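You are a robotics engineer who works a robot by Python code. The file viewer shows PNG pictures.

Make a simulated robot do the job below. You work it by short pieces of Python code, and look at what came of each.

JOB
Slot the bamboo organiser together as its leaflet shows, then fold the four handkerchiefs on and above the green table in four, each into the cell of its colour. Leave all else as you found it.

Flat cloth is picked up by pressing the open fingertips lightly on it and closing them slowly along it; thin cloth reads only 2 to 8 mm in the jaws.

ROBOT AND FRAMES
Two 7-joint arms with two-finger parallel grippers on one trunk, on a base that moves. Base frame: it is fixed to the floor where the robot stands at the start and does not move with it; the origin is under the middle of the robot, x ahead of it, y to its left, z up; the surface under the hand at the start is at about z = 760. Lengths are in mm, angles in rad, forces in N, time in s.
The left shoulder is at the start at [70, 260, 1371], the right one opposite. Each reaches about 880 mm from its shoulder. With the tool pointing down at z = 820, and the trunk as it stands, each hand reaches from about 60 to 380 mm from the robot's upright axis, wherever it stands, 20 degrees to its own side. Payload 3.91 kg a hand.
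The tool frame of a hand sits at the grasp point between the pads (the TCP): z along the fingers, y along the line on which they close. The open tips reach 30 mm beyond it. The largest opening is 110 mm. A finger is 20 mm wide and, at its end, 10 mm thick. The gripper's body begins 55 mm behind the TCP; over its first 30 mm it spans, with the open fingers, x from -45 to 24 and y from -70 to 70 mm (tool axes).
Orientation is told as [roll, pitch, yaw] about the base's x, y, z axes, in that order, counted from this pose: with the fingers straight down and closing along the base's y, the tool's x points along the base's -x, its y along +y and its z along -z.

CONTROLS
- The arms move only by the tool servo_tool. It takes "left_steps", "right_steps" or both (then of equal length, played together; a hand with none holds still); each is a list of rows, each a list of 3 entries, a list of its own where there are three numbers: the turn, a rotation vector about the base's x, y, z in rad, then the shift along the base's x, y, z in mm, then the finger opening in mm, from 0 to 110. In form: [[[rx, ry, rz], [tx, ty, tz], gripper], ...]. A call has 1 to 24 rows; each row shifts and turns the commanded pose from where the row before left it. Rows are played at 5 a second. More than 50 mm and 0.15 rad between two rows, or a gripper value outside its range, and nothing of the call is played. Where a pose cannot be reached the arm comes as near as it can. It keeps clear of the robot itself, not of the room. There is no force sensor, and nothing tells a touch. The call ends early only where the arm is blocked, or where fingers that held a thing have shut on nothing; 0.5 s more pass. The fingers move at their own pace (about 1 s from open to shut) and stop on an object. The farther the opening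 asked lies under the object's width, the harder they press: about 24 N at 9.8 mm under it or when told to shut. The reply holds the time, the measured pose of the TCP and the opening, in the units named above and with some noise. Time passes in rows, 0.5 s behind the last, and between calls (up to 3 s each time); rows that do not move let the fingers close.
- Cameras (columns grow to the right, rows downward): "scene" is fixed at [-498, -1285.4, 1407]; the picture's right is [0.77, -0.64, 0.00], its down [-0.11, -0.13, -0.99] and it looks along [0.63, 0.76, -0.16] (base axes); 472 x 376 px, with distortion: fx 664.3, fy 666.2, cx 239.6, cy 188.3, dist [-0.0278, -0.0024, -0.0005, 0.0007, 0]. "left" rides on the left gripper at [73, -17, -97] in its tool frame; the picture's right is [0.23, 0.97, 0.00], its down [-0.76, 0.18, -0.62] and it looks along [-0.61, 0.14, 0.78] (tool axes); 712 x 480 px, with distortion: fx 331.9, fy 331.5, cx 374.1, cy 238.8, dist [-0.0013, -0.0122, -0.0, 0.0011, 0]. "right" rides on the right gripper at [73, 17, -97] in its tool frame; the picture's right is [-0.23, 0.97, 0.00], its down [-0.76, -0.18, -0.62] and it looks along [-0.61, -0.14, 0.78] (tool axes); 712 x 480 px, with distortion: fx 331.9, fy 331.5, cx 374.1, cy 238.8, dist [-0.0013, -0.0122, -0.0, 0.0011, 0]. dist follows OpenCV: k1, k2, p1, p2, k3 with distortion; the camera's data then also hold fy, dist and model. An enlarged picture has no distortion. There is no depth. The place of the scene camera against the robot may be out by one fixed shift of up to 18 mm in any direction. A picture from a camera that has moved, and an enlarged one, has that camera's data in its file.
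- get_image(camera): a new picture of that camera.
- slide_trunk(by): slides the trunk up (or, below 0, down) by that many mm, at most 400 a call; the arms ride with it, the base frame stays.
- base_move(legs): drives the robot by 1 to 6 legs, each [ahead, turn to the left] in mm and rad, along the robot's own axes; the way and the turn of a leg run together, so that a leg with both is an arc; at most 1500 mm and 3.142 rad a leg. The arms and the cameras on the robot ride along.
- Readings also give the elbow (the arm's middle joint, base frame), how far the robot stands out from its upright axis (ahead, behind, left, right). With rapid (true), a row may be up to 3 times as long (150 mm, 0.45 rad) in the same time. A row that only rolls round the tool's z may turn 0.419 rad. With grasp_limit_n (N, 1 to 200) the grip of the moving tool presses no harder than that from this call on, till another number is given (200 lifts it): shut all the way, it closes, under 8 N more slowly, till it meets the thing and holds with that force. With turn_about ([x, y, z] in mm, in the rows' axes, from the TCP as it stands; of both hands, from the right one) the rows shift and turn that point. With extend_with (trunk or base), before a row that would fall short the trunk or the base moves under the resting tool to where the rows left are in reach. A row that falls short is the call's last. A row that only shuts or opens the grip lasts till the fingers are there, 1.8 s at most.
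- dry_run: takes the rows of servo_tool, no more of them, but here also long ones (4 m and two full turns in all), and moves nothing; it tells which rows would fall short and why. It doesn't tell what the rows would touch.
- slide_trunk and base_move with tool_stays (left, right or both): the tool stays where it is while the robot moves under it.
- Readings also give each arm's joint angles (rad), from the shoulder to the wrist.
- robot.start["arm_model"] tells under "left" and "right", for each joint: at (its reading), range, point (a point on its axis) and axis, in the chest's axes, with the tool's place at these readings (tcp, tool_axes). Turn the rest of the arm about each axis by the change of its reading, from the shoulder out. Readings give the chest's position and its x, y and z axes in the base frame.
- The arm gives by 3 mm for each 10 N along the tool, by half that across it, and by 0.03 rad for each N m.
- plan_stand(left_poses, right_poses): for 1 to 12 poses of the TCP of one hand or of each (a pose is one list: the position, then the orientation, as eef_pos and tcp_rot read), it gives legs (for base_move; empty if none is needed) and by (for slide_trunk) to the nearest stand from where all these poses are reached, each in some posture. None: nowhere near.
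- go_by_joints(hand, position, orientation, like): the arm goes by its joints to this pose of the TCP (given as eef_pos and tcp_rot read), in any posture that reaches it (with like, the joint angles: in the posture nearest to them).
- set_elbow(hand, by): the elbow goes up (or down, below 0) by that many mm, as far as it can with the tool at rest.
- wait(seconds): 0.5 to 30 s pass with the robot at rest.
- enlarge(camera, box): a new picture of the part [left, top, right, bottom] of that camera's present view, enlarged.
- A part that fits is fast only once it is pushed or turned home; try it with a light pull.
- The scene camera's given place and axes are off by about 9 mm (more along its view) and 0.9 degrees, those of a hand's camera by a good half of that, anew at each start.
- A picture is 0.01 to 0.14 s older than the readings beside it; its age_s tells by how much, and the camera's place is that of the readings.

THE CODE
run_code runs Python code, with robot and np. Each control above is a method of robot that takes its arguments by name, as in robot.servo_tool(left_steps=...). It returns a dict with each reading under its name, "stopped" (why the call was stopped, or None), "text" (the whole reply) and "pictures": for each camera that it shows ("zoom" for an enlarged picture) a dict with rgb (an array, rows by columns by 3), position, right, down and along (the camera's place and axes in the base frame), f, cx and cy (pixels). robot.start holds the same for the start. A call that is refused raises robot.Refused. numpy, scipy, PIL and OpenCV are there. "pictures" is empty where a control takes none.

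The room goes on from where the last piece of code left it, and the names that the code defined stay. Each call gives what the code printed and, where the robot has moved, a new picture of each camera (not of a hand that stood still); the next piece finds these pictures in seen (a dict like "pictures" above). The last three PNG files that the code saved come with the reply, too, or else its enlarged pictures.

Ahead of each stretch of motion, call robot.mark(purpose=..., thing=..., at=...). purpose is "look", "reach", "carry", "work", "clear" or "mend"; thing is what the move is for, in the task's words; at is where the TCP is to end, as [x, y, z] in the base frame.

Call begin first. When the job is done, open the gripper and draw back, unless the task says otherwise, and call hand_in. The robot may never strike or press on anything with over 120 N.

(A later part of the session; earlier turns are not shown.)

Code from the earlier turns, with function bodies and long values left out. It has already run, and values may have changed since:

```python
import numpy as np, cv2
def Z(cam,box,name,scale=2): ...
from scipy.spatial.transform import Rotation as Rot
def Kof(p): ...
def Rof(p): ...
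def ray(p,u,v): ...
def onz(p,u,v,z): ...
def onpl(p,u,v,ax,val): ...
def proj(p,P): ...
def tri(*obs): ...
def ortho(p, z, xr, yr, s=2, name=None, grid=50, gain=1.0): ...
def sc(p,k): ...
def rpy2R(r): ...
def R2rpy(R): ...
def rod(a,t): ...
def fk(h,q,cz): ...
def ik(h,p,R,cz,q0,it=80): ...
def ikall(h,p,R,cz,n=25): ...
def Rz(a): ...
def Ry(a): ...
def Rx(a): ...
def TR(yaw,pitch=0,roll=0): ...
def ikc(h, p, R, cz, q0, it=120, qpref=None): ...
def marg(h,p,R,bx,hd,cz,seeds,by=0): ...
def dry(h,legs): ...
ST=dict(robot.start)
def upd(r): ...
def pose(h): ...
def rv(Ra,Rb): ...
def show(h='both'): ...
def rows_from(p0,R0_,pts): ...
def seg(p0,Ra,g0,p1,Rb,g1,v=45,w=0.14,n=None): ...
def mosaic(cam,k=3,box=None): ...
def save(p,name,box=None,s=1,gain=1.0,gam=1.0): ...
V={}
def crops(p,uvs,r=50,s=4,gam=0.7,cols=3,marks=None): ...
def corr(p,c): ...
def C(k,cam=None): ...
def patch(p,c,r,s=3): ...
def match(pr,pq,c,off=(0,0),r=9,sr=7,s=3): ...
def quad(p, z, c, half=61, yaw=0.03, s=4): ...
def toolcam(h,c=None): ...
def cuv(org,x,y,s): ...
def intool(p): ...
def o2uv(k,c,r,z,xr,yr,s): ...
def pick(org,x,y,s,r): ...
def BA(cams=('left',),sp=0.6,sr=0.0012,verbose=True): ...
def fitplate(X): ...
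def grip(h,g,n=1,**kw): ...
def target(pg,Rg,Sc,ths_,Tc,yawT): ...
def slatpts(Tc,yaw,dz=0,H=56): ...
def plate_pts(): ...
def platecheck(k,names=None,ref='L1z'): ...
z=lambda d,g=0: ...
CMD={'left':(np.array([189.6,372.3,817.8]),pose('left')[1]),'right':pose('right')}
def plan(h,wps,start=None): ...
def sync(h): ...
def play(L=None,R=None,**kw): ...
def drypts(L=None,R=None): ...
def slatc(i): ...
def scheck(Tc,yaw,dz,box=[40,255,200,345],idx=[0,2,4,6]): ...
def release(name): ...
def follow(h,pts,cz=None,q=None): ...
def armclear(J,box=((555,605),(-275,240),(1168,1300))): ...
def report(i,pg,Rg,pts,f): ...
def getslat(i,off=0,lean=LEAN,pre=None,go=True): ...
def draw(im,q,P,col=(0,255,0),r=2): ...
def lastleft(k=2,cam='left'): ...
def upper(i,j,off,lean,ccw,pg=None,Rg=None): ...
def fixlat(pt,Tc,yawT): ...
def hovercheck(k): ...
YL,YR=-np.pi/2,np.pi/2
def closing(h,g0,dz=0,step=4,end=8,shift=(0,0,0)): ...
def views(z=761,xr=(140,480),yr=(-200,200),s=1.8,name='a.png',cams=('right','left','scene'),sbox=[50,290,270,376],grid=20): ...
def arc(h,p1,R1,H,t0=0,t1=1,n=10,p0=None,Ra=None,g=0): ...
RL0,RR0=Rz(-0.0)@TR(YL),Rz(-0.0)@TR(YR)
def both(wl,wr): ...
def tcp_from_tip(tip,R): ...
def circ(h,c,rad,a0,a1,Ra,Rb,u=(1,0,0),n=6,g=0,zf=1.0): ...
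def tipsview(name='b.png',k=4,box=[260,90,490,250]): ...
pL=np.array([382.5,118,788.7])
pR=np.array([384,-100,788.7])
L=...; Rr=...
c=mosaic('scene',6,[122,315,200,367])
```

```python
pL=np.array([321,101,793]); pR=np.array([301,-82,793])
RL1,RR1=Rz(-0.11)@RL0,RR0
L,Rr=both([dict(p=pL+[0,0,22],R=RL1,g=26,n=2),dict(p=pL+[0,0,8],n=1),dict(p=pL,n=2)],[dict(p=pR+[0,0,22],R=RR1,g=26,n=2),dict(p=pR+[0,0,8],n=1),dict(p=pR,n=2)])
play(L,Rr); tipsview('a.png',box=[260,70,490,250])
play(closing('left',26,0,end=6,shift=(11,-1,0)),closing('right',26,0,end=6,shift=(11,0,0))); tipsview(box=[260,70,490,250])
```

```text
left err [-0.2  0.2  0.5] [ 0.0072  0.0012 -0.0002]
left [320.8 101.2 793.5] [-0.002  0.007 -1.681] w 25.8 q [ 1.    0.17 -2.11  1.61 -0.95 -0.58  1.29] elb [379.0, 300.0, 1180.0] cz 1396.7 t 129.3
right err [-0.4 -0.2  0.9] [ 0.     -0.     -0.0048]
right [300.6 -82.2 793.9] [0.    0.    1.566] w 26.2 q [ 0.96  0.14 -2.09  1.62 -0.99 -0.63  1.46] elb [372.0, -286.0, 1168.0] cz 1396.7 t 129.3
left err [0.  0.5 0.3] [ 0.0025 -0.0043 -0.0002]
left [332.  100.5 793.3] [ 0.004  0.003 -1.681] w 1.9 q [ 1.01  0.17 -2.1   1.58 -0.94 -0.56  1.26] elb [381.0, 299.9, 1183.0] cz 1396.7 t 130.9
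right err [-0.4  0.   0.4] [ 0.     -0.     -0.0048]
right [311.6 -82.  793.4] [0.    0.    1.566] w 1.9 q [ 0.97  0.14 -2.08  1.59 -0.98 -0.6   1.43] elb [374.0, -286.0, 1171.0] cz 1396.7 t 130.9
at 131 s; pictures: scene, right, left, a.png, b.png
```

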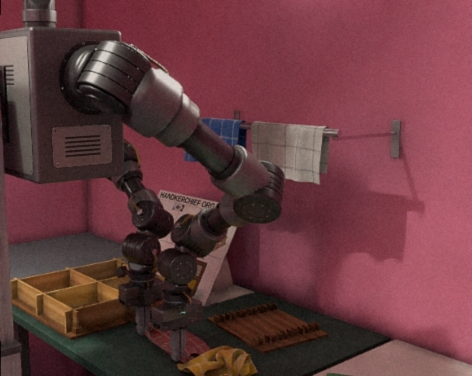

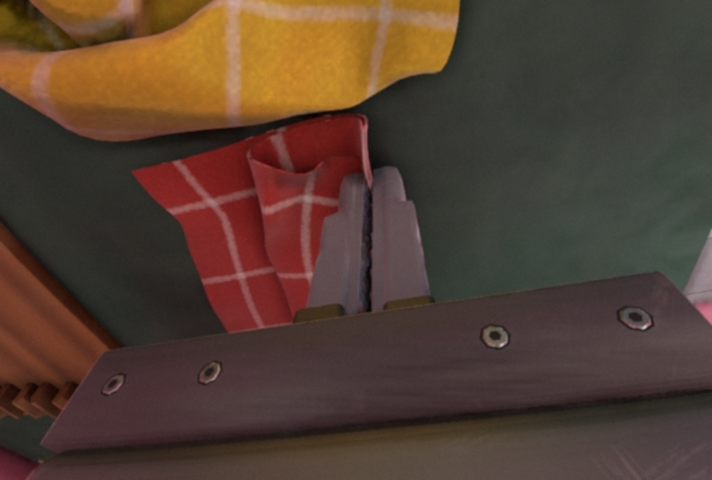

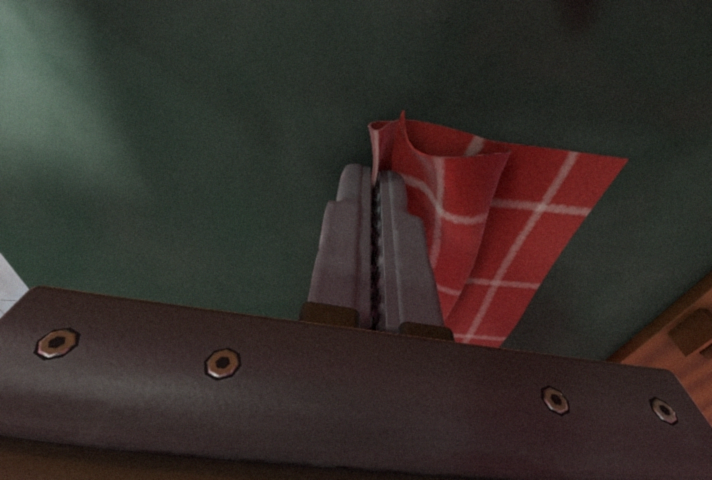

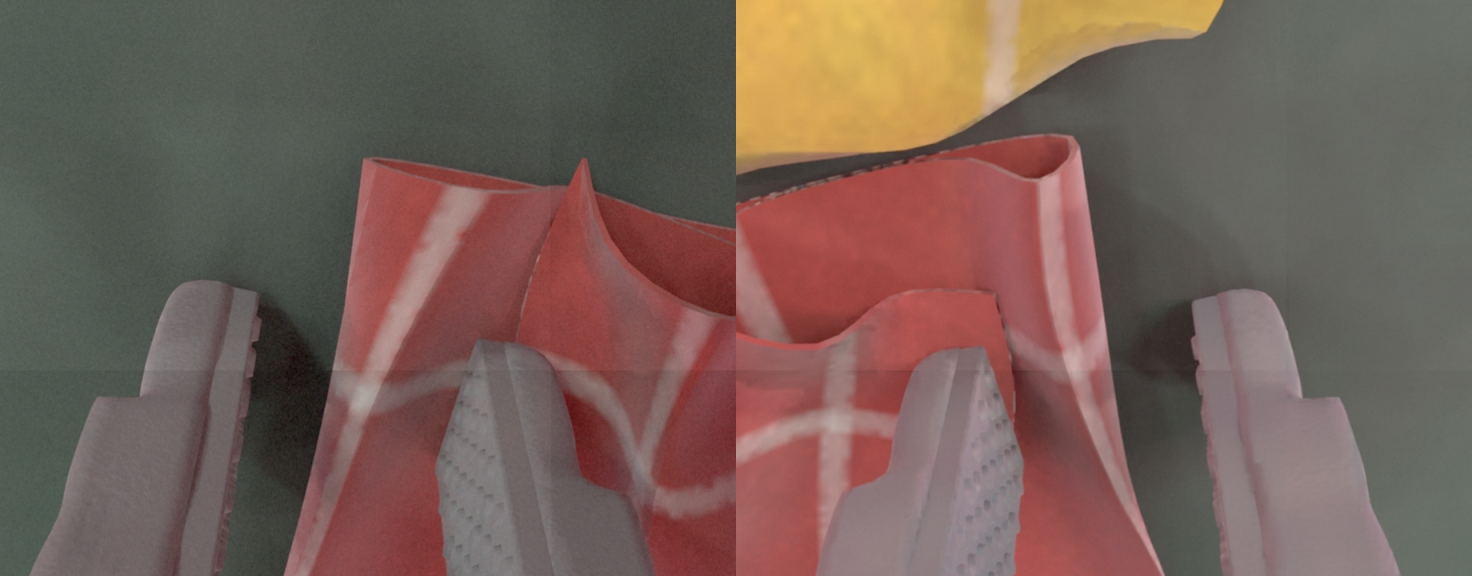

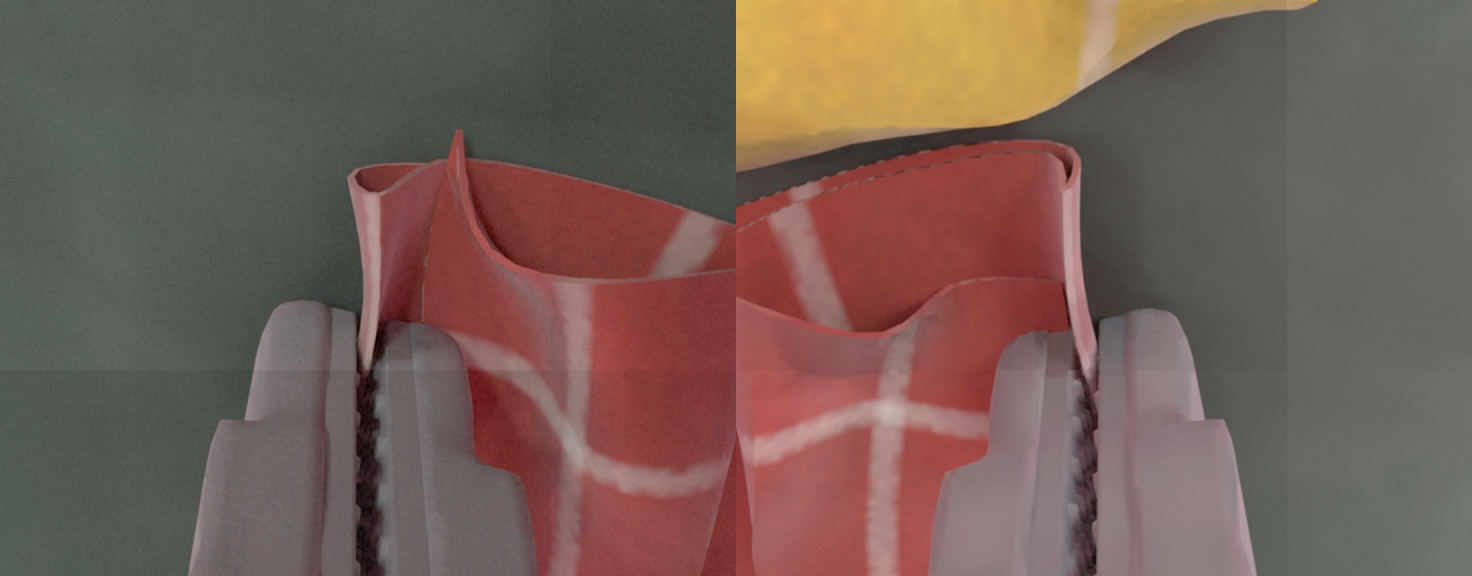

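```python
robot.mark(purpose='work',thing='red handkerchief, first fold',at=[285,113,797])
L,Rr=both([dict(p=[345,104,835],R=Rz(-0.05)@RL0,n=2),dict(p=[395,113,915],R=RL0,n=4),dict(p=[405,113,945],n=2)],[dict(p=[332,-79,835],n=2),dict(p=[395,-70,915],n=4),dict(p=[405,-70,945],n=2)])
drypts(L,Rr)
play(L,Rr)
V['Sx']=mosaic('scene',5,[110,260,240,376]); save(V['Sx'],'a.png',gam=0.6,s=1.5)
```

```text
DRY: every row is in reach
left err [0.8 0.6 0.5] [ 0.002  -0.     -0.0022]
left [405.8 113.6 945.5] [ 0.     0.002 -1.573] w 1.9 q [ 1.32  0.27 -1.92  1.85 -1.23 -0.35  1.56] elb [428.0, 331.0, 1292.0] cz 1396.2 t 133.0
right err [-0.3  0.3  0.6] [-0.002   0.002  -0.0048]
right [404.7 -69.7 945.6] [0.002 0.002 1.566] w 1.9 q [ 1.34  0.14 -1.96  1.78 -1.21 -0.31  1.63] elb [436.0, -285.0, 1298.0] cz 1396.2 t 133.0
at 134 s; pictures: scene, right, left, a.png
```

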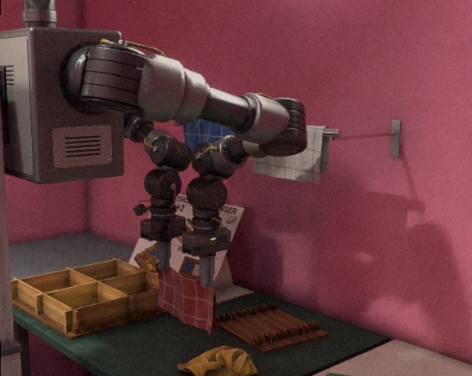

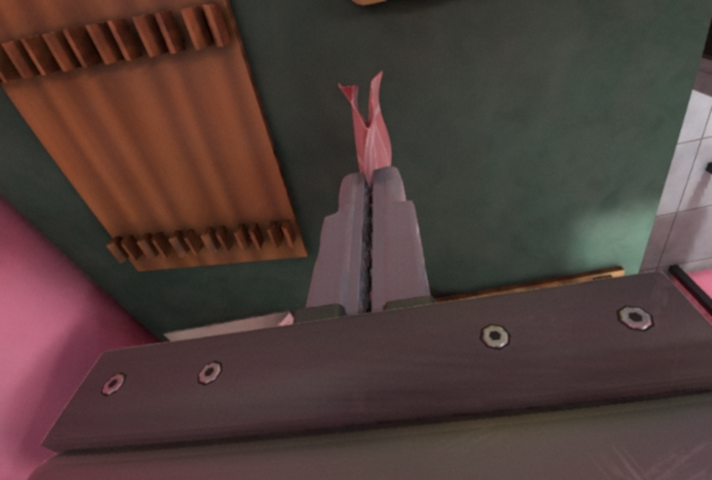

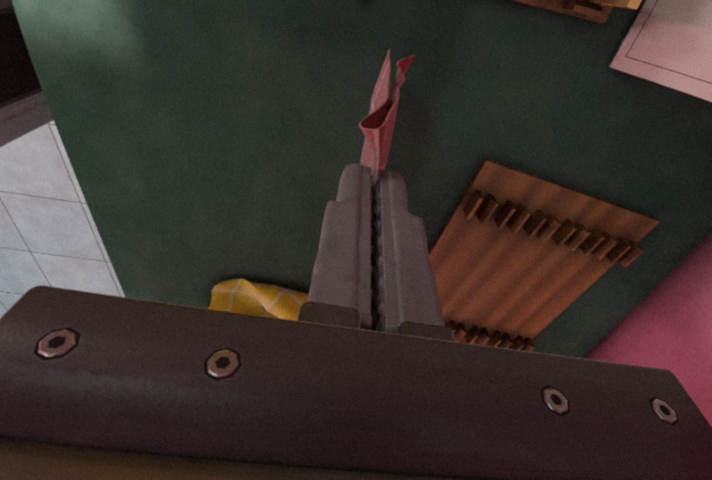

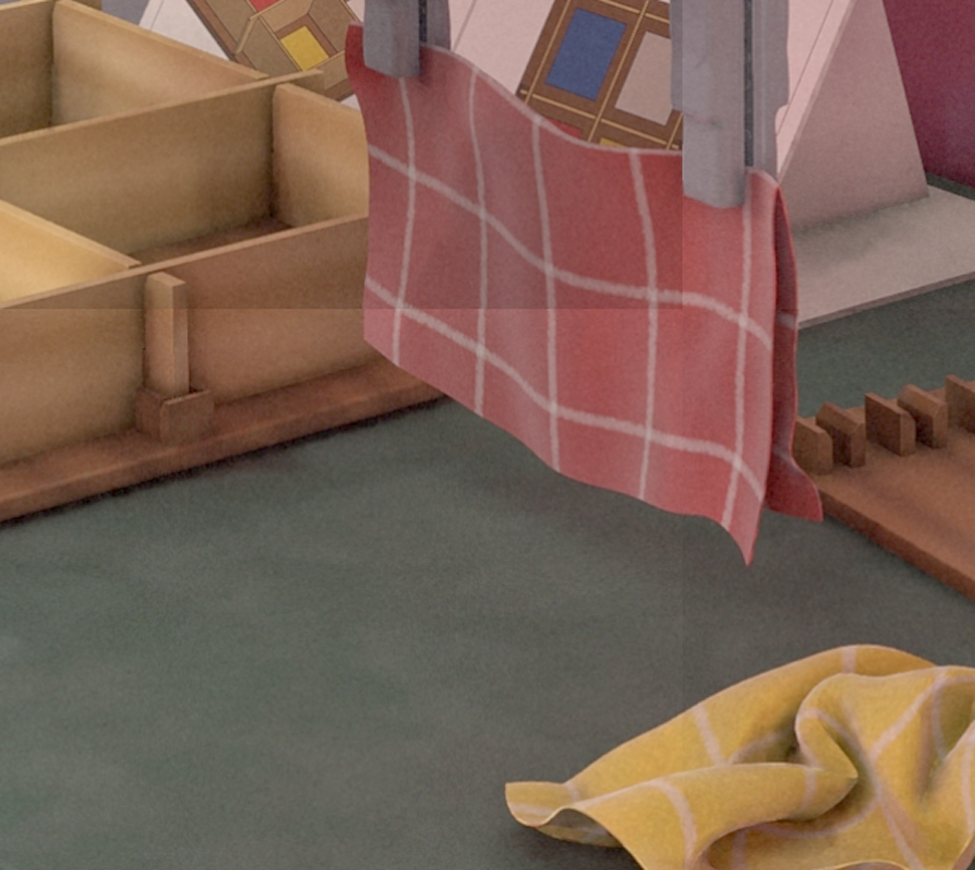

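```python
def laydown(h,y,x0,prof,Ra,Rb,u=(-1,0,0),z0=761,g=0):
    out=[];r=rv(Ra,Rb);u=np.array(u,float);n=len(prof)
    for i,(d,hh) in enumerate(prof):
        R=Rot.from_rotvec(r*(i+1)/n).as_matrix()@Ra
        out.append((tcp_from_tip(np.array([x0,y,z0+hh])+u*d,R),R,g))
    return out
prof=[(0,135),(3,120),(14,109),(30,99),(48,85),(66,69),(84,52),(102,35),(118,20),(130,10)]
L=laydown('left',113,405,prof,RL0,Ry(-0.25)@RL0); Rr=laydown('right',-70,405,prof,RR0,Ry(-0.25)@RR0)
drypts(L,Rr); play(L,Rr)
V['Sx']=mosaic('scene',6,[100,295,215,376]); save(V['Sx'],'a.png',gam=0.6,s=1.5)
```

```text
DRY: every row is in reach
left err [ 0.12 -0.3   0.43] [ 0.003  -0.003  -0.0002]
left [267.7 112.7 800.5] [ 0.253  0.003 -1.571] w 1.9 q [ 0.91  0.16 -2.21  1.81 -1.01 -1.06  1.65] elb [357.0, 296.0, 1151.0] cz 1396.5 t 136.2
right err [-0.38 -0.2   1.13] [-0.002  -0.001  -0.0018]
right [267.2 -70.2 801.2] [-0.251  0.002  1.569] w 1.9 q [ 0.9   0.04 -2.18  1.74 -1.11 -1.01  1.75] elb [356.0, -249.0, 1147.0] cz 1396.5 t 136.2
at 136 s; pictures: scene, right, left, a.png
```

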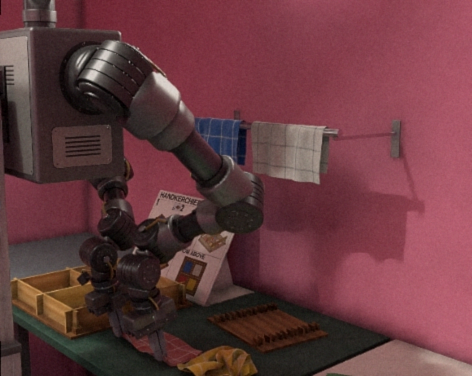

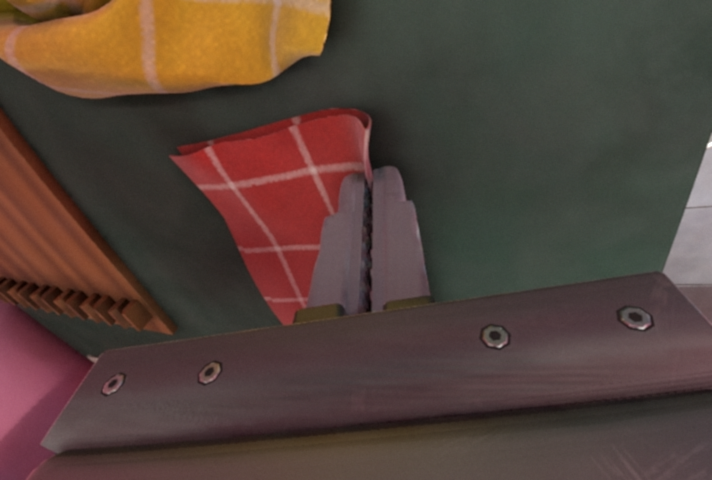

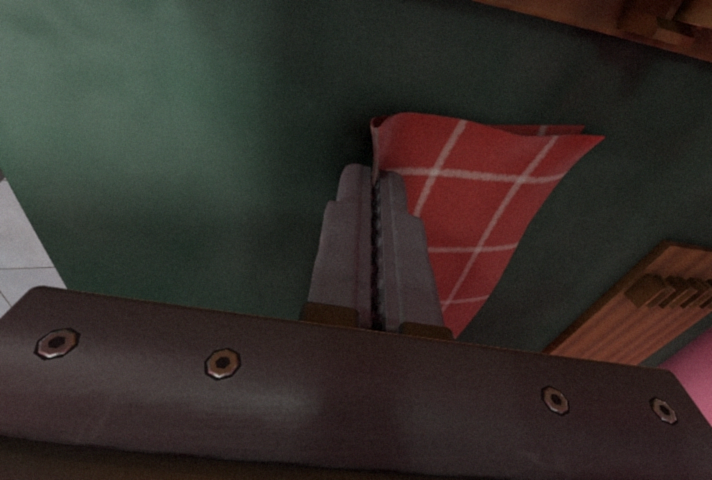

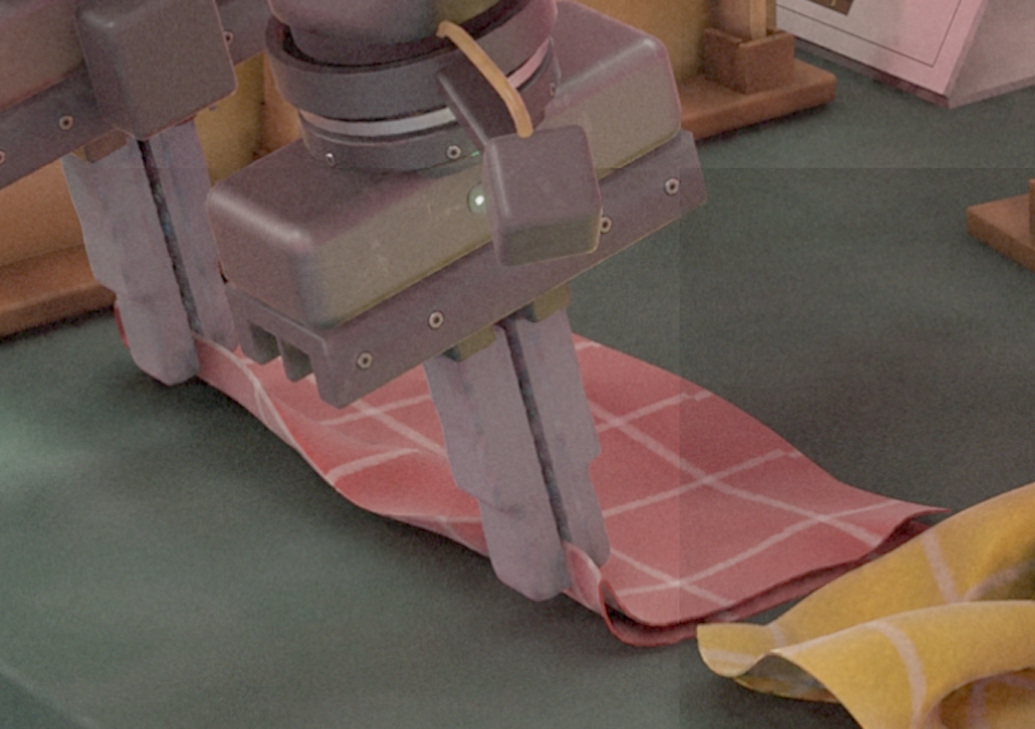

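```python
robot.mark(purpose='clear',thing='red handkerchief',at=[330,25,880])
pl,pr=CMD['left'][0],CMD['right'][0]
L,Rr=both([dict(p=pl+[-3,0,1],g=22,n=2),dict(p=pl+[-12,0,35],n=2),dict(p=[310,45,900],R=TR(-np.pi+0.001),g=50,n=12)],[dict(p=pr+[-3,0,1],g=22,n=2),dict(p=pr+[-12,0,35],n=2),dict(p=[300,-215,930],R=TR(YR),g=40,n=7)])
drypts(L,Rr); play(L,Rr)
views(z=763,xr=(220,450),yr=(-160,180),s=2.2,sbox=[100,295,215,376])
```

```text
DRY: every row is in reach
left err [ 0.5 -0.4  0.7] [-0.002   0.002  -0.0026]
left [310.5  44.6 900.7] [ 0.002 -0.002  3.14 ] w 50.5 q [ 1.25 -0.01 -2.13  1.88 -1.13 -0.47  0.31] elb [424.0, 229.0, 1263.0] cz 1396.1 t 140.3
right err [0.1 0.  1.4] [-0.002   0.     -0.0018]
right [ 300.1 -215.   931.4] [0.    0.002 1.569] w 40.1 q [ 1.26  0.5  -2.11  2.23 -1.16 -0.62  1.67] elb [394.0, -419.0, 1278.0] cz 1396.1 t 140.3
at 140 s; pictures: scene, right, left, a.png
```

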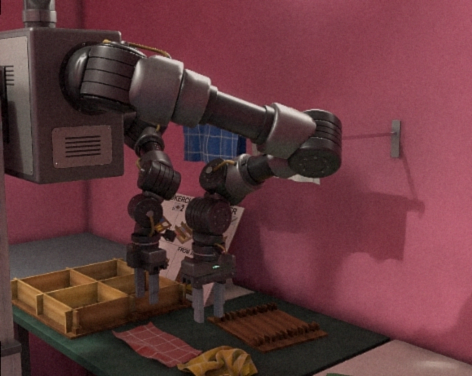

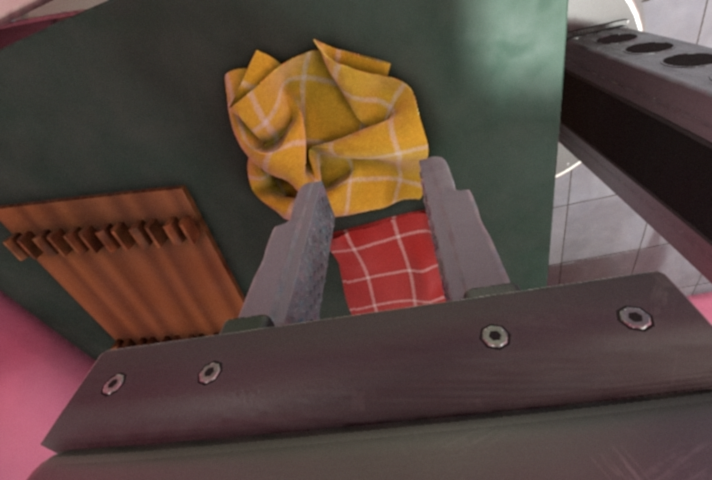

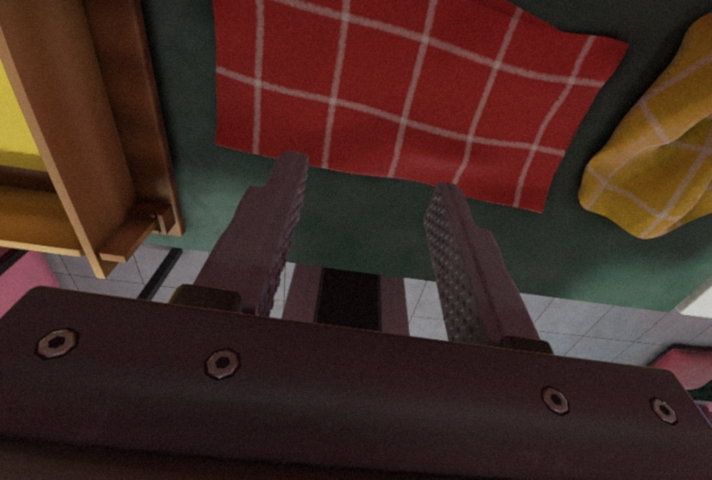

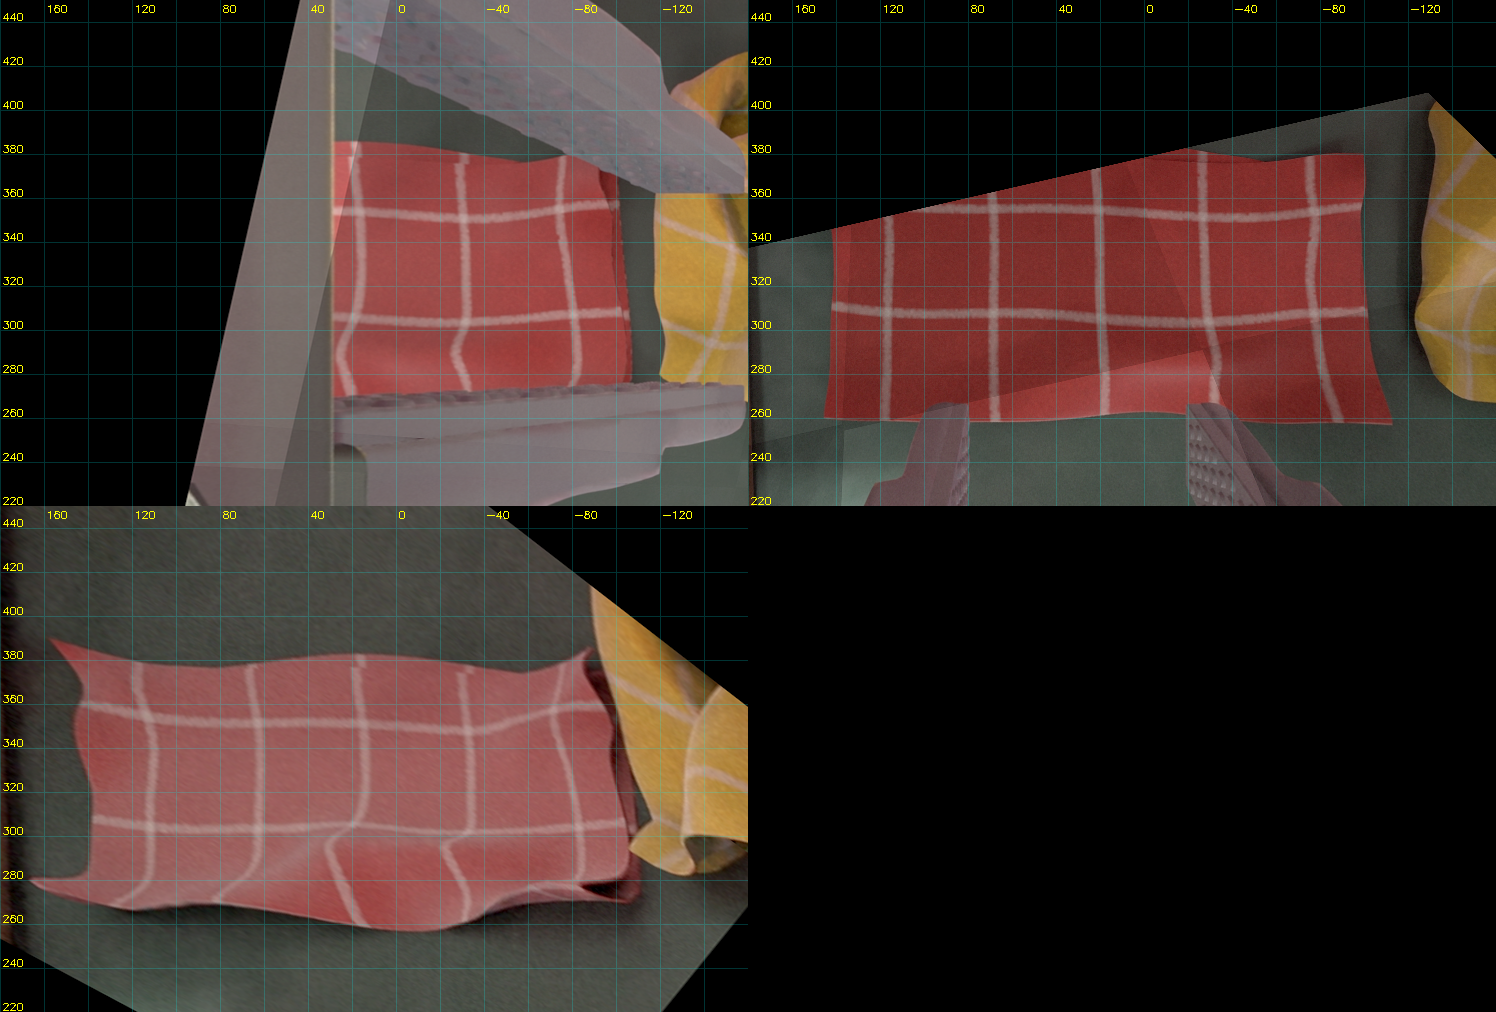

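```python
RP=TR(-np.pi+0.001)
p=np.array([319,20,789.5])
robot.mark(purpose='reach',thing='red handkerchief, middle of the strip',at=p.tolist())
play(plan('left',[dict(p=p+[0,2,40],R=RP,g=50,n=2),dict(p=p+[0,0,12],n=1),dict(p=p,n=3)]))
a=mosaic('left',3,[200,20,560,300])
play(closing('left',50,0,step=5,end=10))
b=mosaic('left',3,[200,20,560,300]); save(np.hstack([a['rgb'],b['rgb']]),'b.png',gam=0.6,s=0.7)
V['Sx']=mosaic('scene',6,[100,295,215,376]); save(V['Sx'],'a.png',gam=0.6,s=1.5)
```

```text
left err [ 0.8 -0.6  2.2] [-0.      0.     -0.0006]
left [319.8  19.4 791.7] [0.    0.    3.142] w 50.5 q [ 1.03 -0.07 -2.18  1.45 -0.94 -0.47 -0.04] elb [382.0, 210.0, 1186.0] cz 1395.9 t 141.7
left err [ 0.3 -0.5  2.1] [-0.     -0.002  -0.0026]
left [319.3  19.5 791.6] [0.    0.002 3.14 ] w 1.9 q [ 1.02 -0.07 -2.18  1.45 -0.95 -0.48 -0.04] elb [382.0, 210.0, 1186.0] cz 1395.8 t 146.2
at 146 s; pictures: scene, left, b.png, a.png
```

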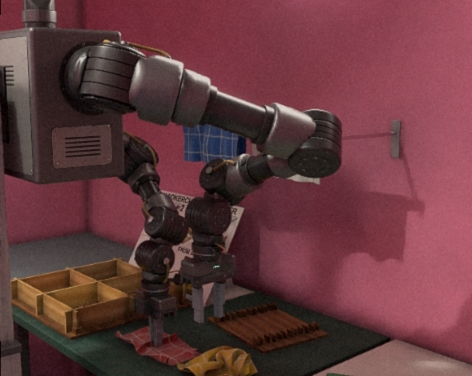

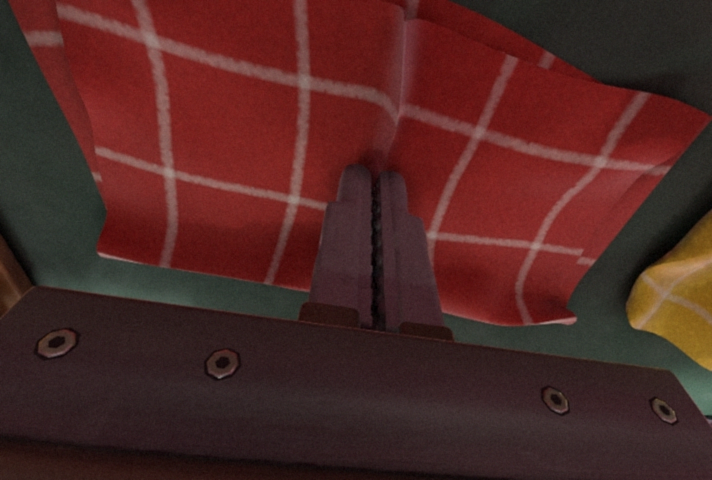

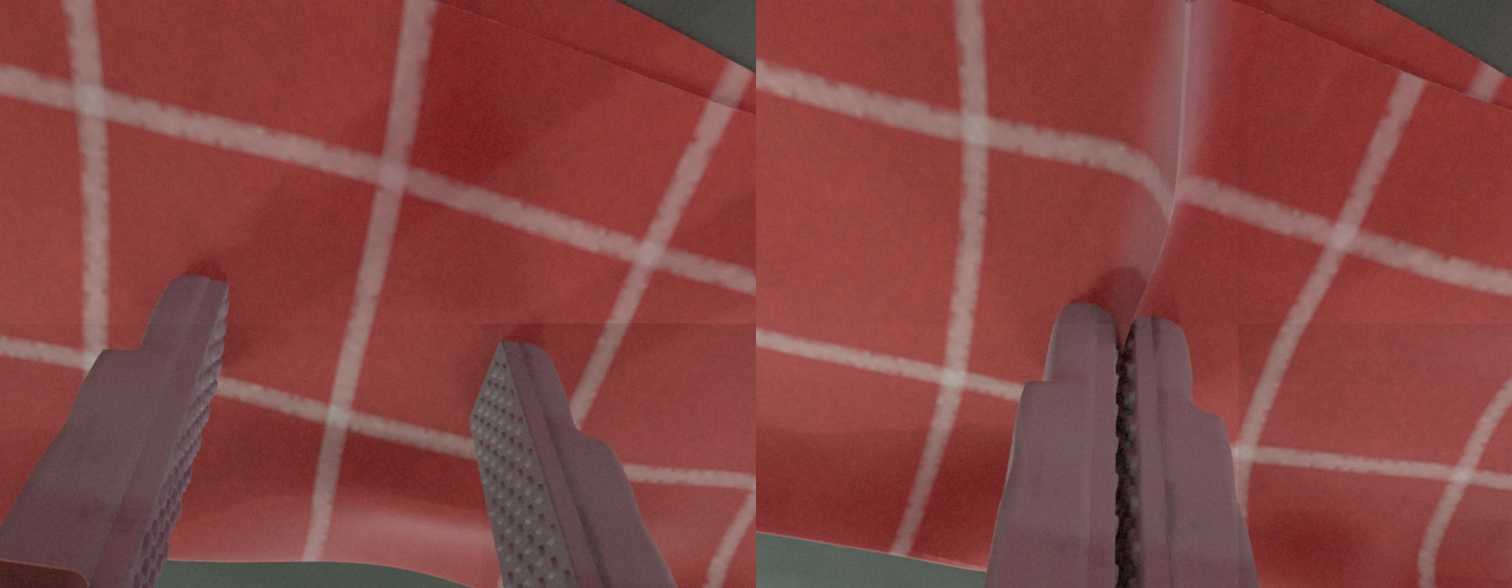

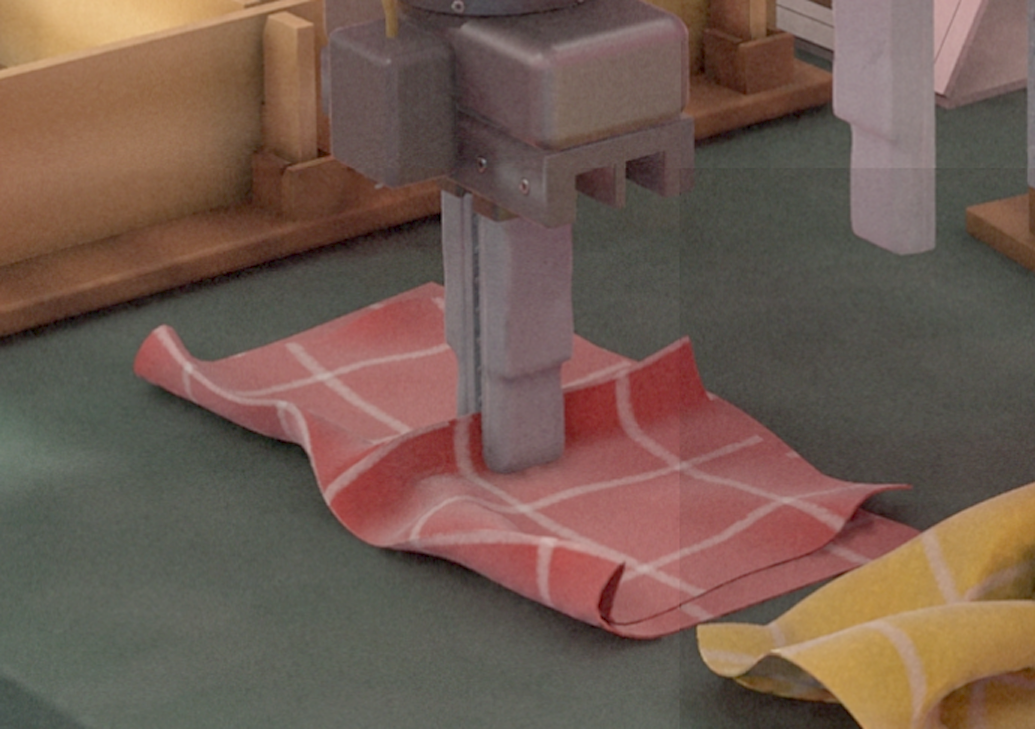

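```python
robot.mark(purpose='mend',thing='red handkerchief, middle of the strip',at=p.tolist())
play([(p,RP,float(g)) for g in (12,24,36,46,52)])
a=mosaic('left',2,[0,0,712,330])
p2=p+[0,0,-4.5]
play([(p2,RP,52.)]+[(p2,RP,float(g)) for g in (46,40,34,28)])
b=mosaic('left',2,[0,0,712,330]); save(np.vstack([a['rgb'],b['rgb']]),'b.png',gam=0.6,s=0.9)
V['Sx']=mosaic('scene',6,[100,295,215,376]); save(V['Sx'],'a.png',gam=0.6,s=1.5)
```

```text
left err [ 0.1 -0.9  2.1] [ 0.     -0.003   0.0006]
left [319.1  19.1 791.6] [ 0.     0.003 -3.14 ] w 52.0 q [ 1.02 -0.07 -2.18  1.45 -0.95 -0.48 -0.04] elb [382.0, 210.0, 1185.0] cz 1395.8 t 148.6
left err [ 0.1 -1.8  6.5] [-0.     -0.004  -0.0026]
left [319.1  18.2 791.5] [0.    0.004 3.14 ] w 29.8 q [ 1.02 -0.07 -2.18  1.45 -0.95 -0.48 -0.04] elb [382.0, 209.0, 1185.0] cz 1395.8 t 149.9
at 150 s; pictures: scene, left, b.png, a.png
```

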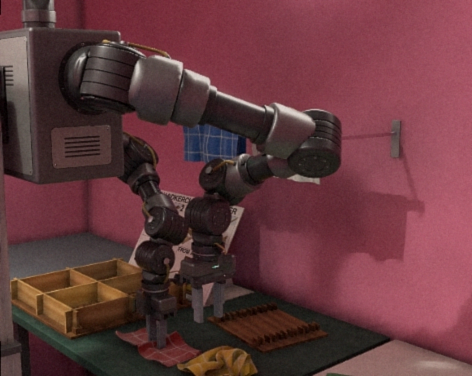

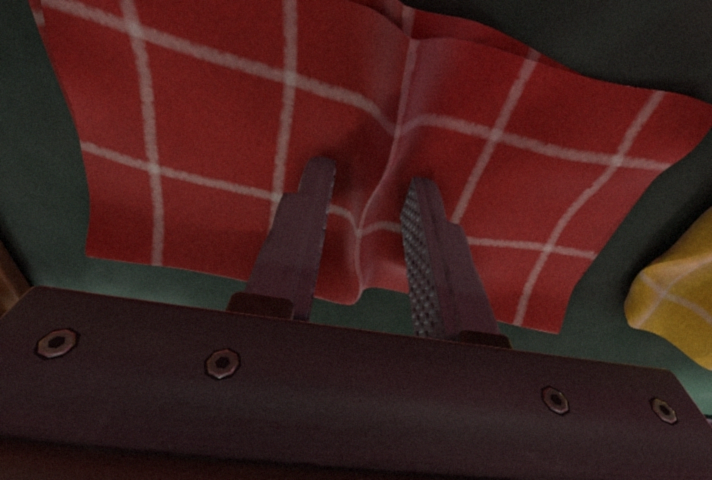

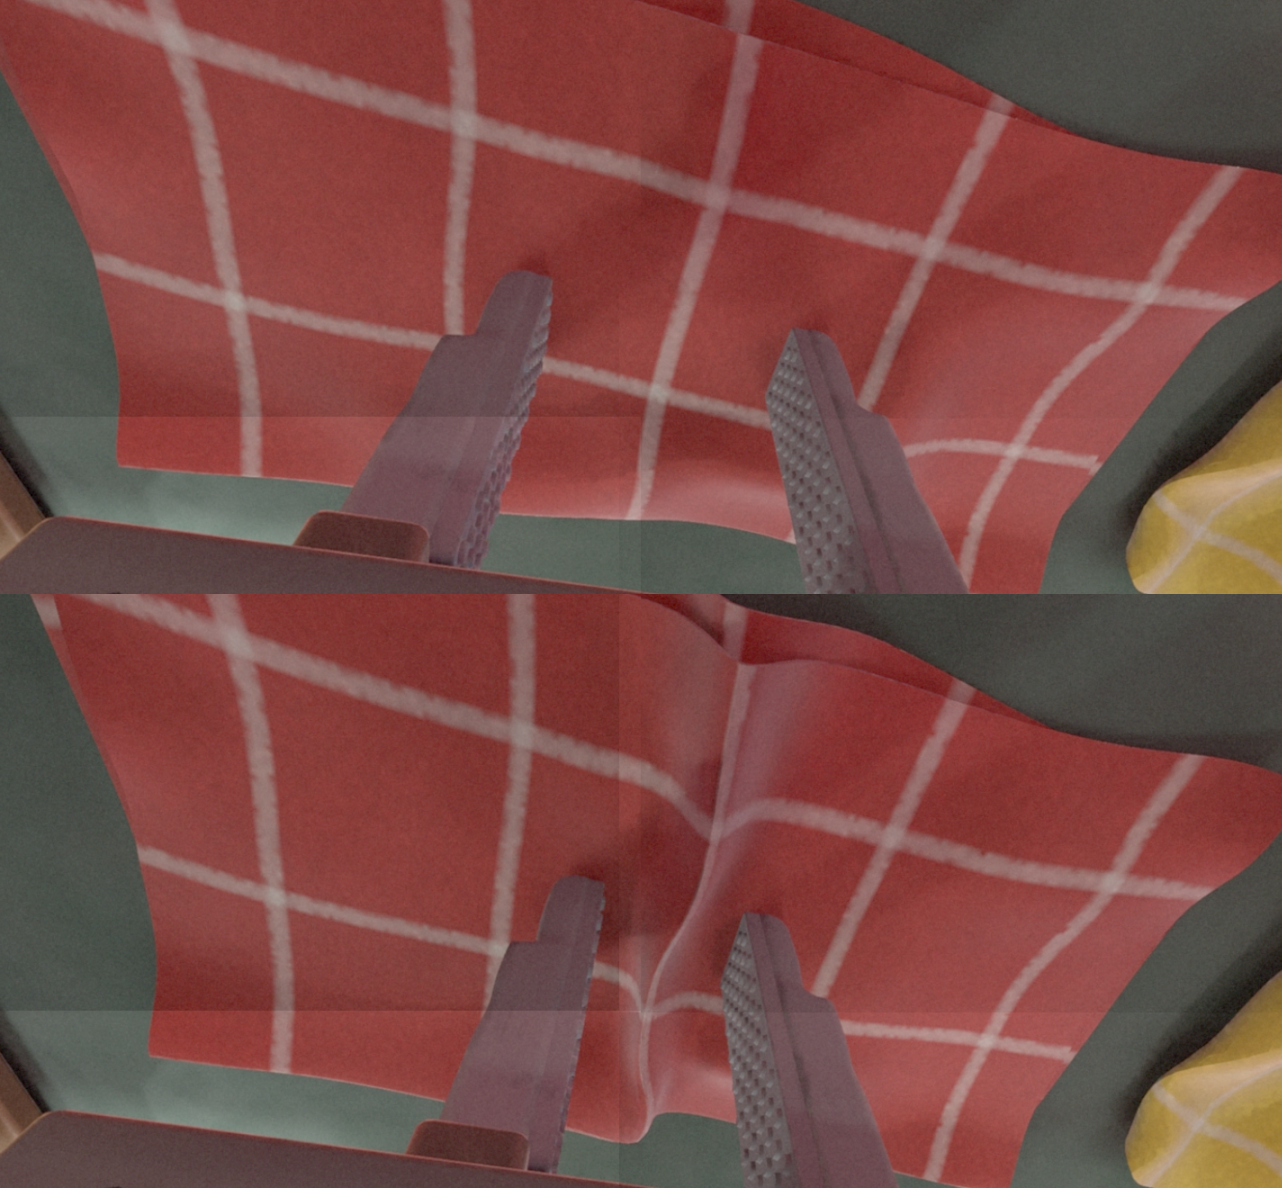

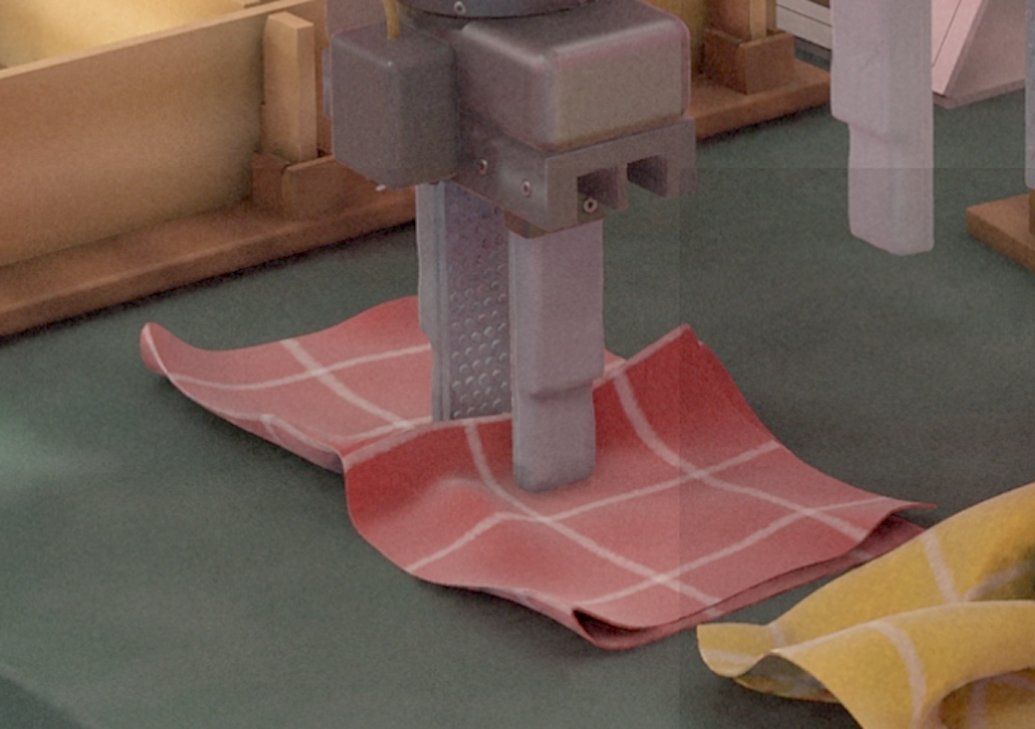

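```python
play([(p2,RP,22.),(p2,RP,16.),(p2,RP,10.),(p2+[0,0,3],RP,0.),(p2+[0,0,6],RP,0.)])
print(ST['left_width'])
if ST['left_width']>2.8:
    robot.mark(purpose='work',thing='red handkerchief, second fold',at=[310,40,930])
    play(plan('left',[dict(p=[319,20,830],v=20),dict(p=[315,35,930],v=30)]))
V['Sx']=mosaic('scene',5,[90,260,220,376]); save(V['Sx'],'a.png',gam=0.6,s=1.5)
```

```text
left err [ 0.7 -0.5  1. ] [-0.002  -0.003   0.0006]
left [319.7  19.5 792. ] [ 0.002  0.003 -3.14 ] w 3.8 q [ 1.02 -0.06 -2.18  1.45 -0.95 -0.48 -0.04] elb [382.0, 211.0, 1185.0] cz 1395.6 t 152.0
3.8
left err [0.9 0.  1. ] [-0.002  -0.005   0.0006]
left [315.9  35.  931. ] [ 0.002  0.005 -3.14 ] w 2.2 q [ 1.27 -0.01 -2.03  1.93 -1.25 -0.44  0.37] elb [427.0, 228.0, 1272.0] cz 1397.0 t 153.6
at 155 s; pictures: scene, left, a.png
```

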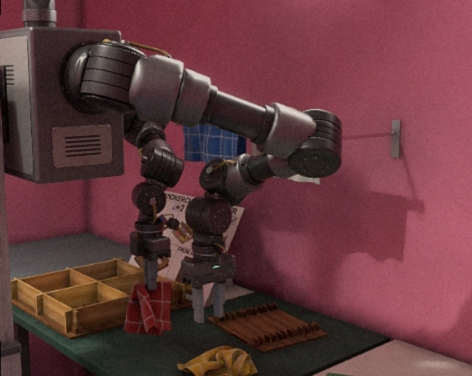

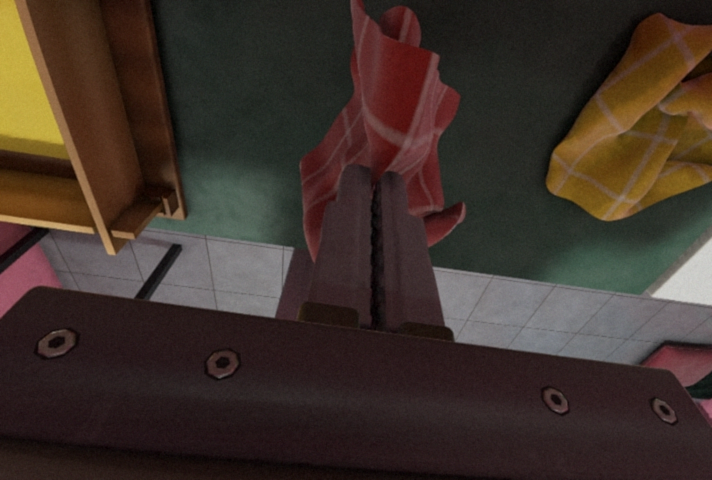

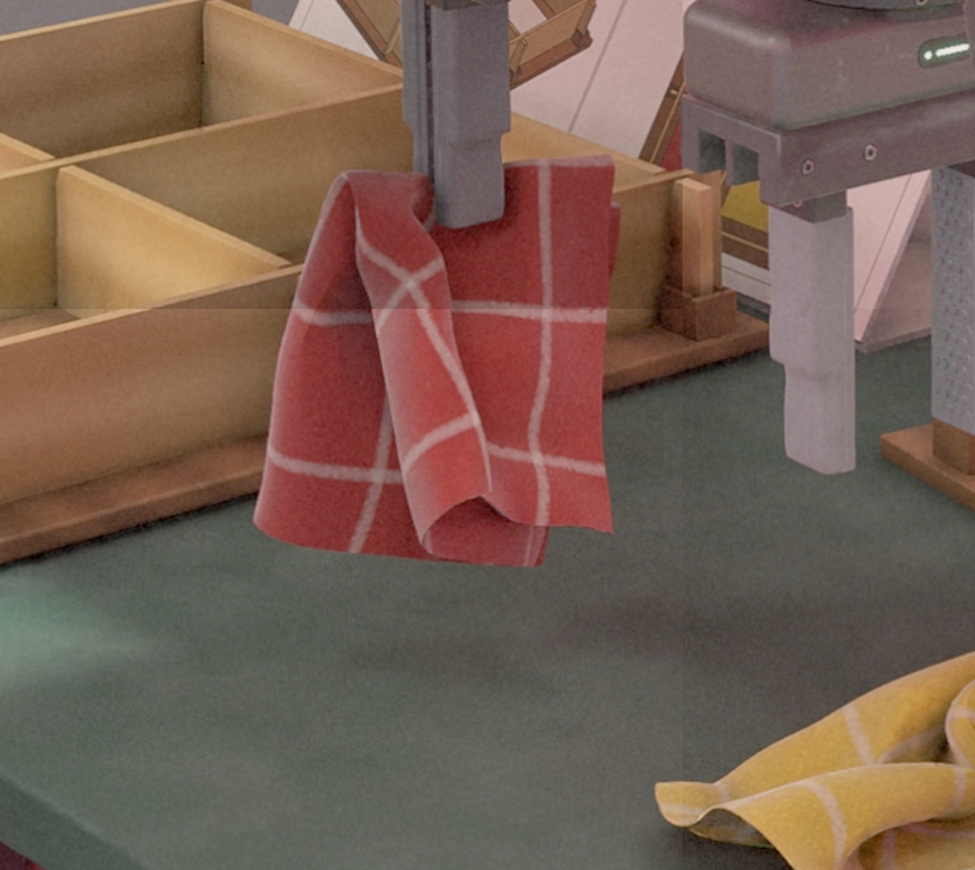

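```python
c=mosaic('scene',6,[112,275,190,345]); save(c,'a.png',gam=0.55,s=2.2)
b=mosaic('left',4,[270,0,500,270]); save(b,'b.png',gam=0.55)
```

```text
at 155 s; pictures: a.png, b.png
```

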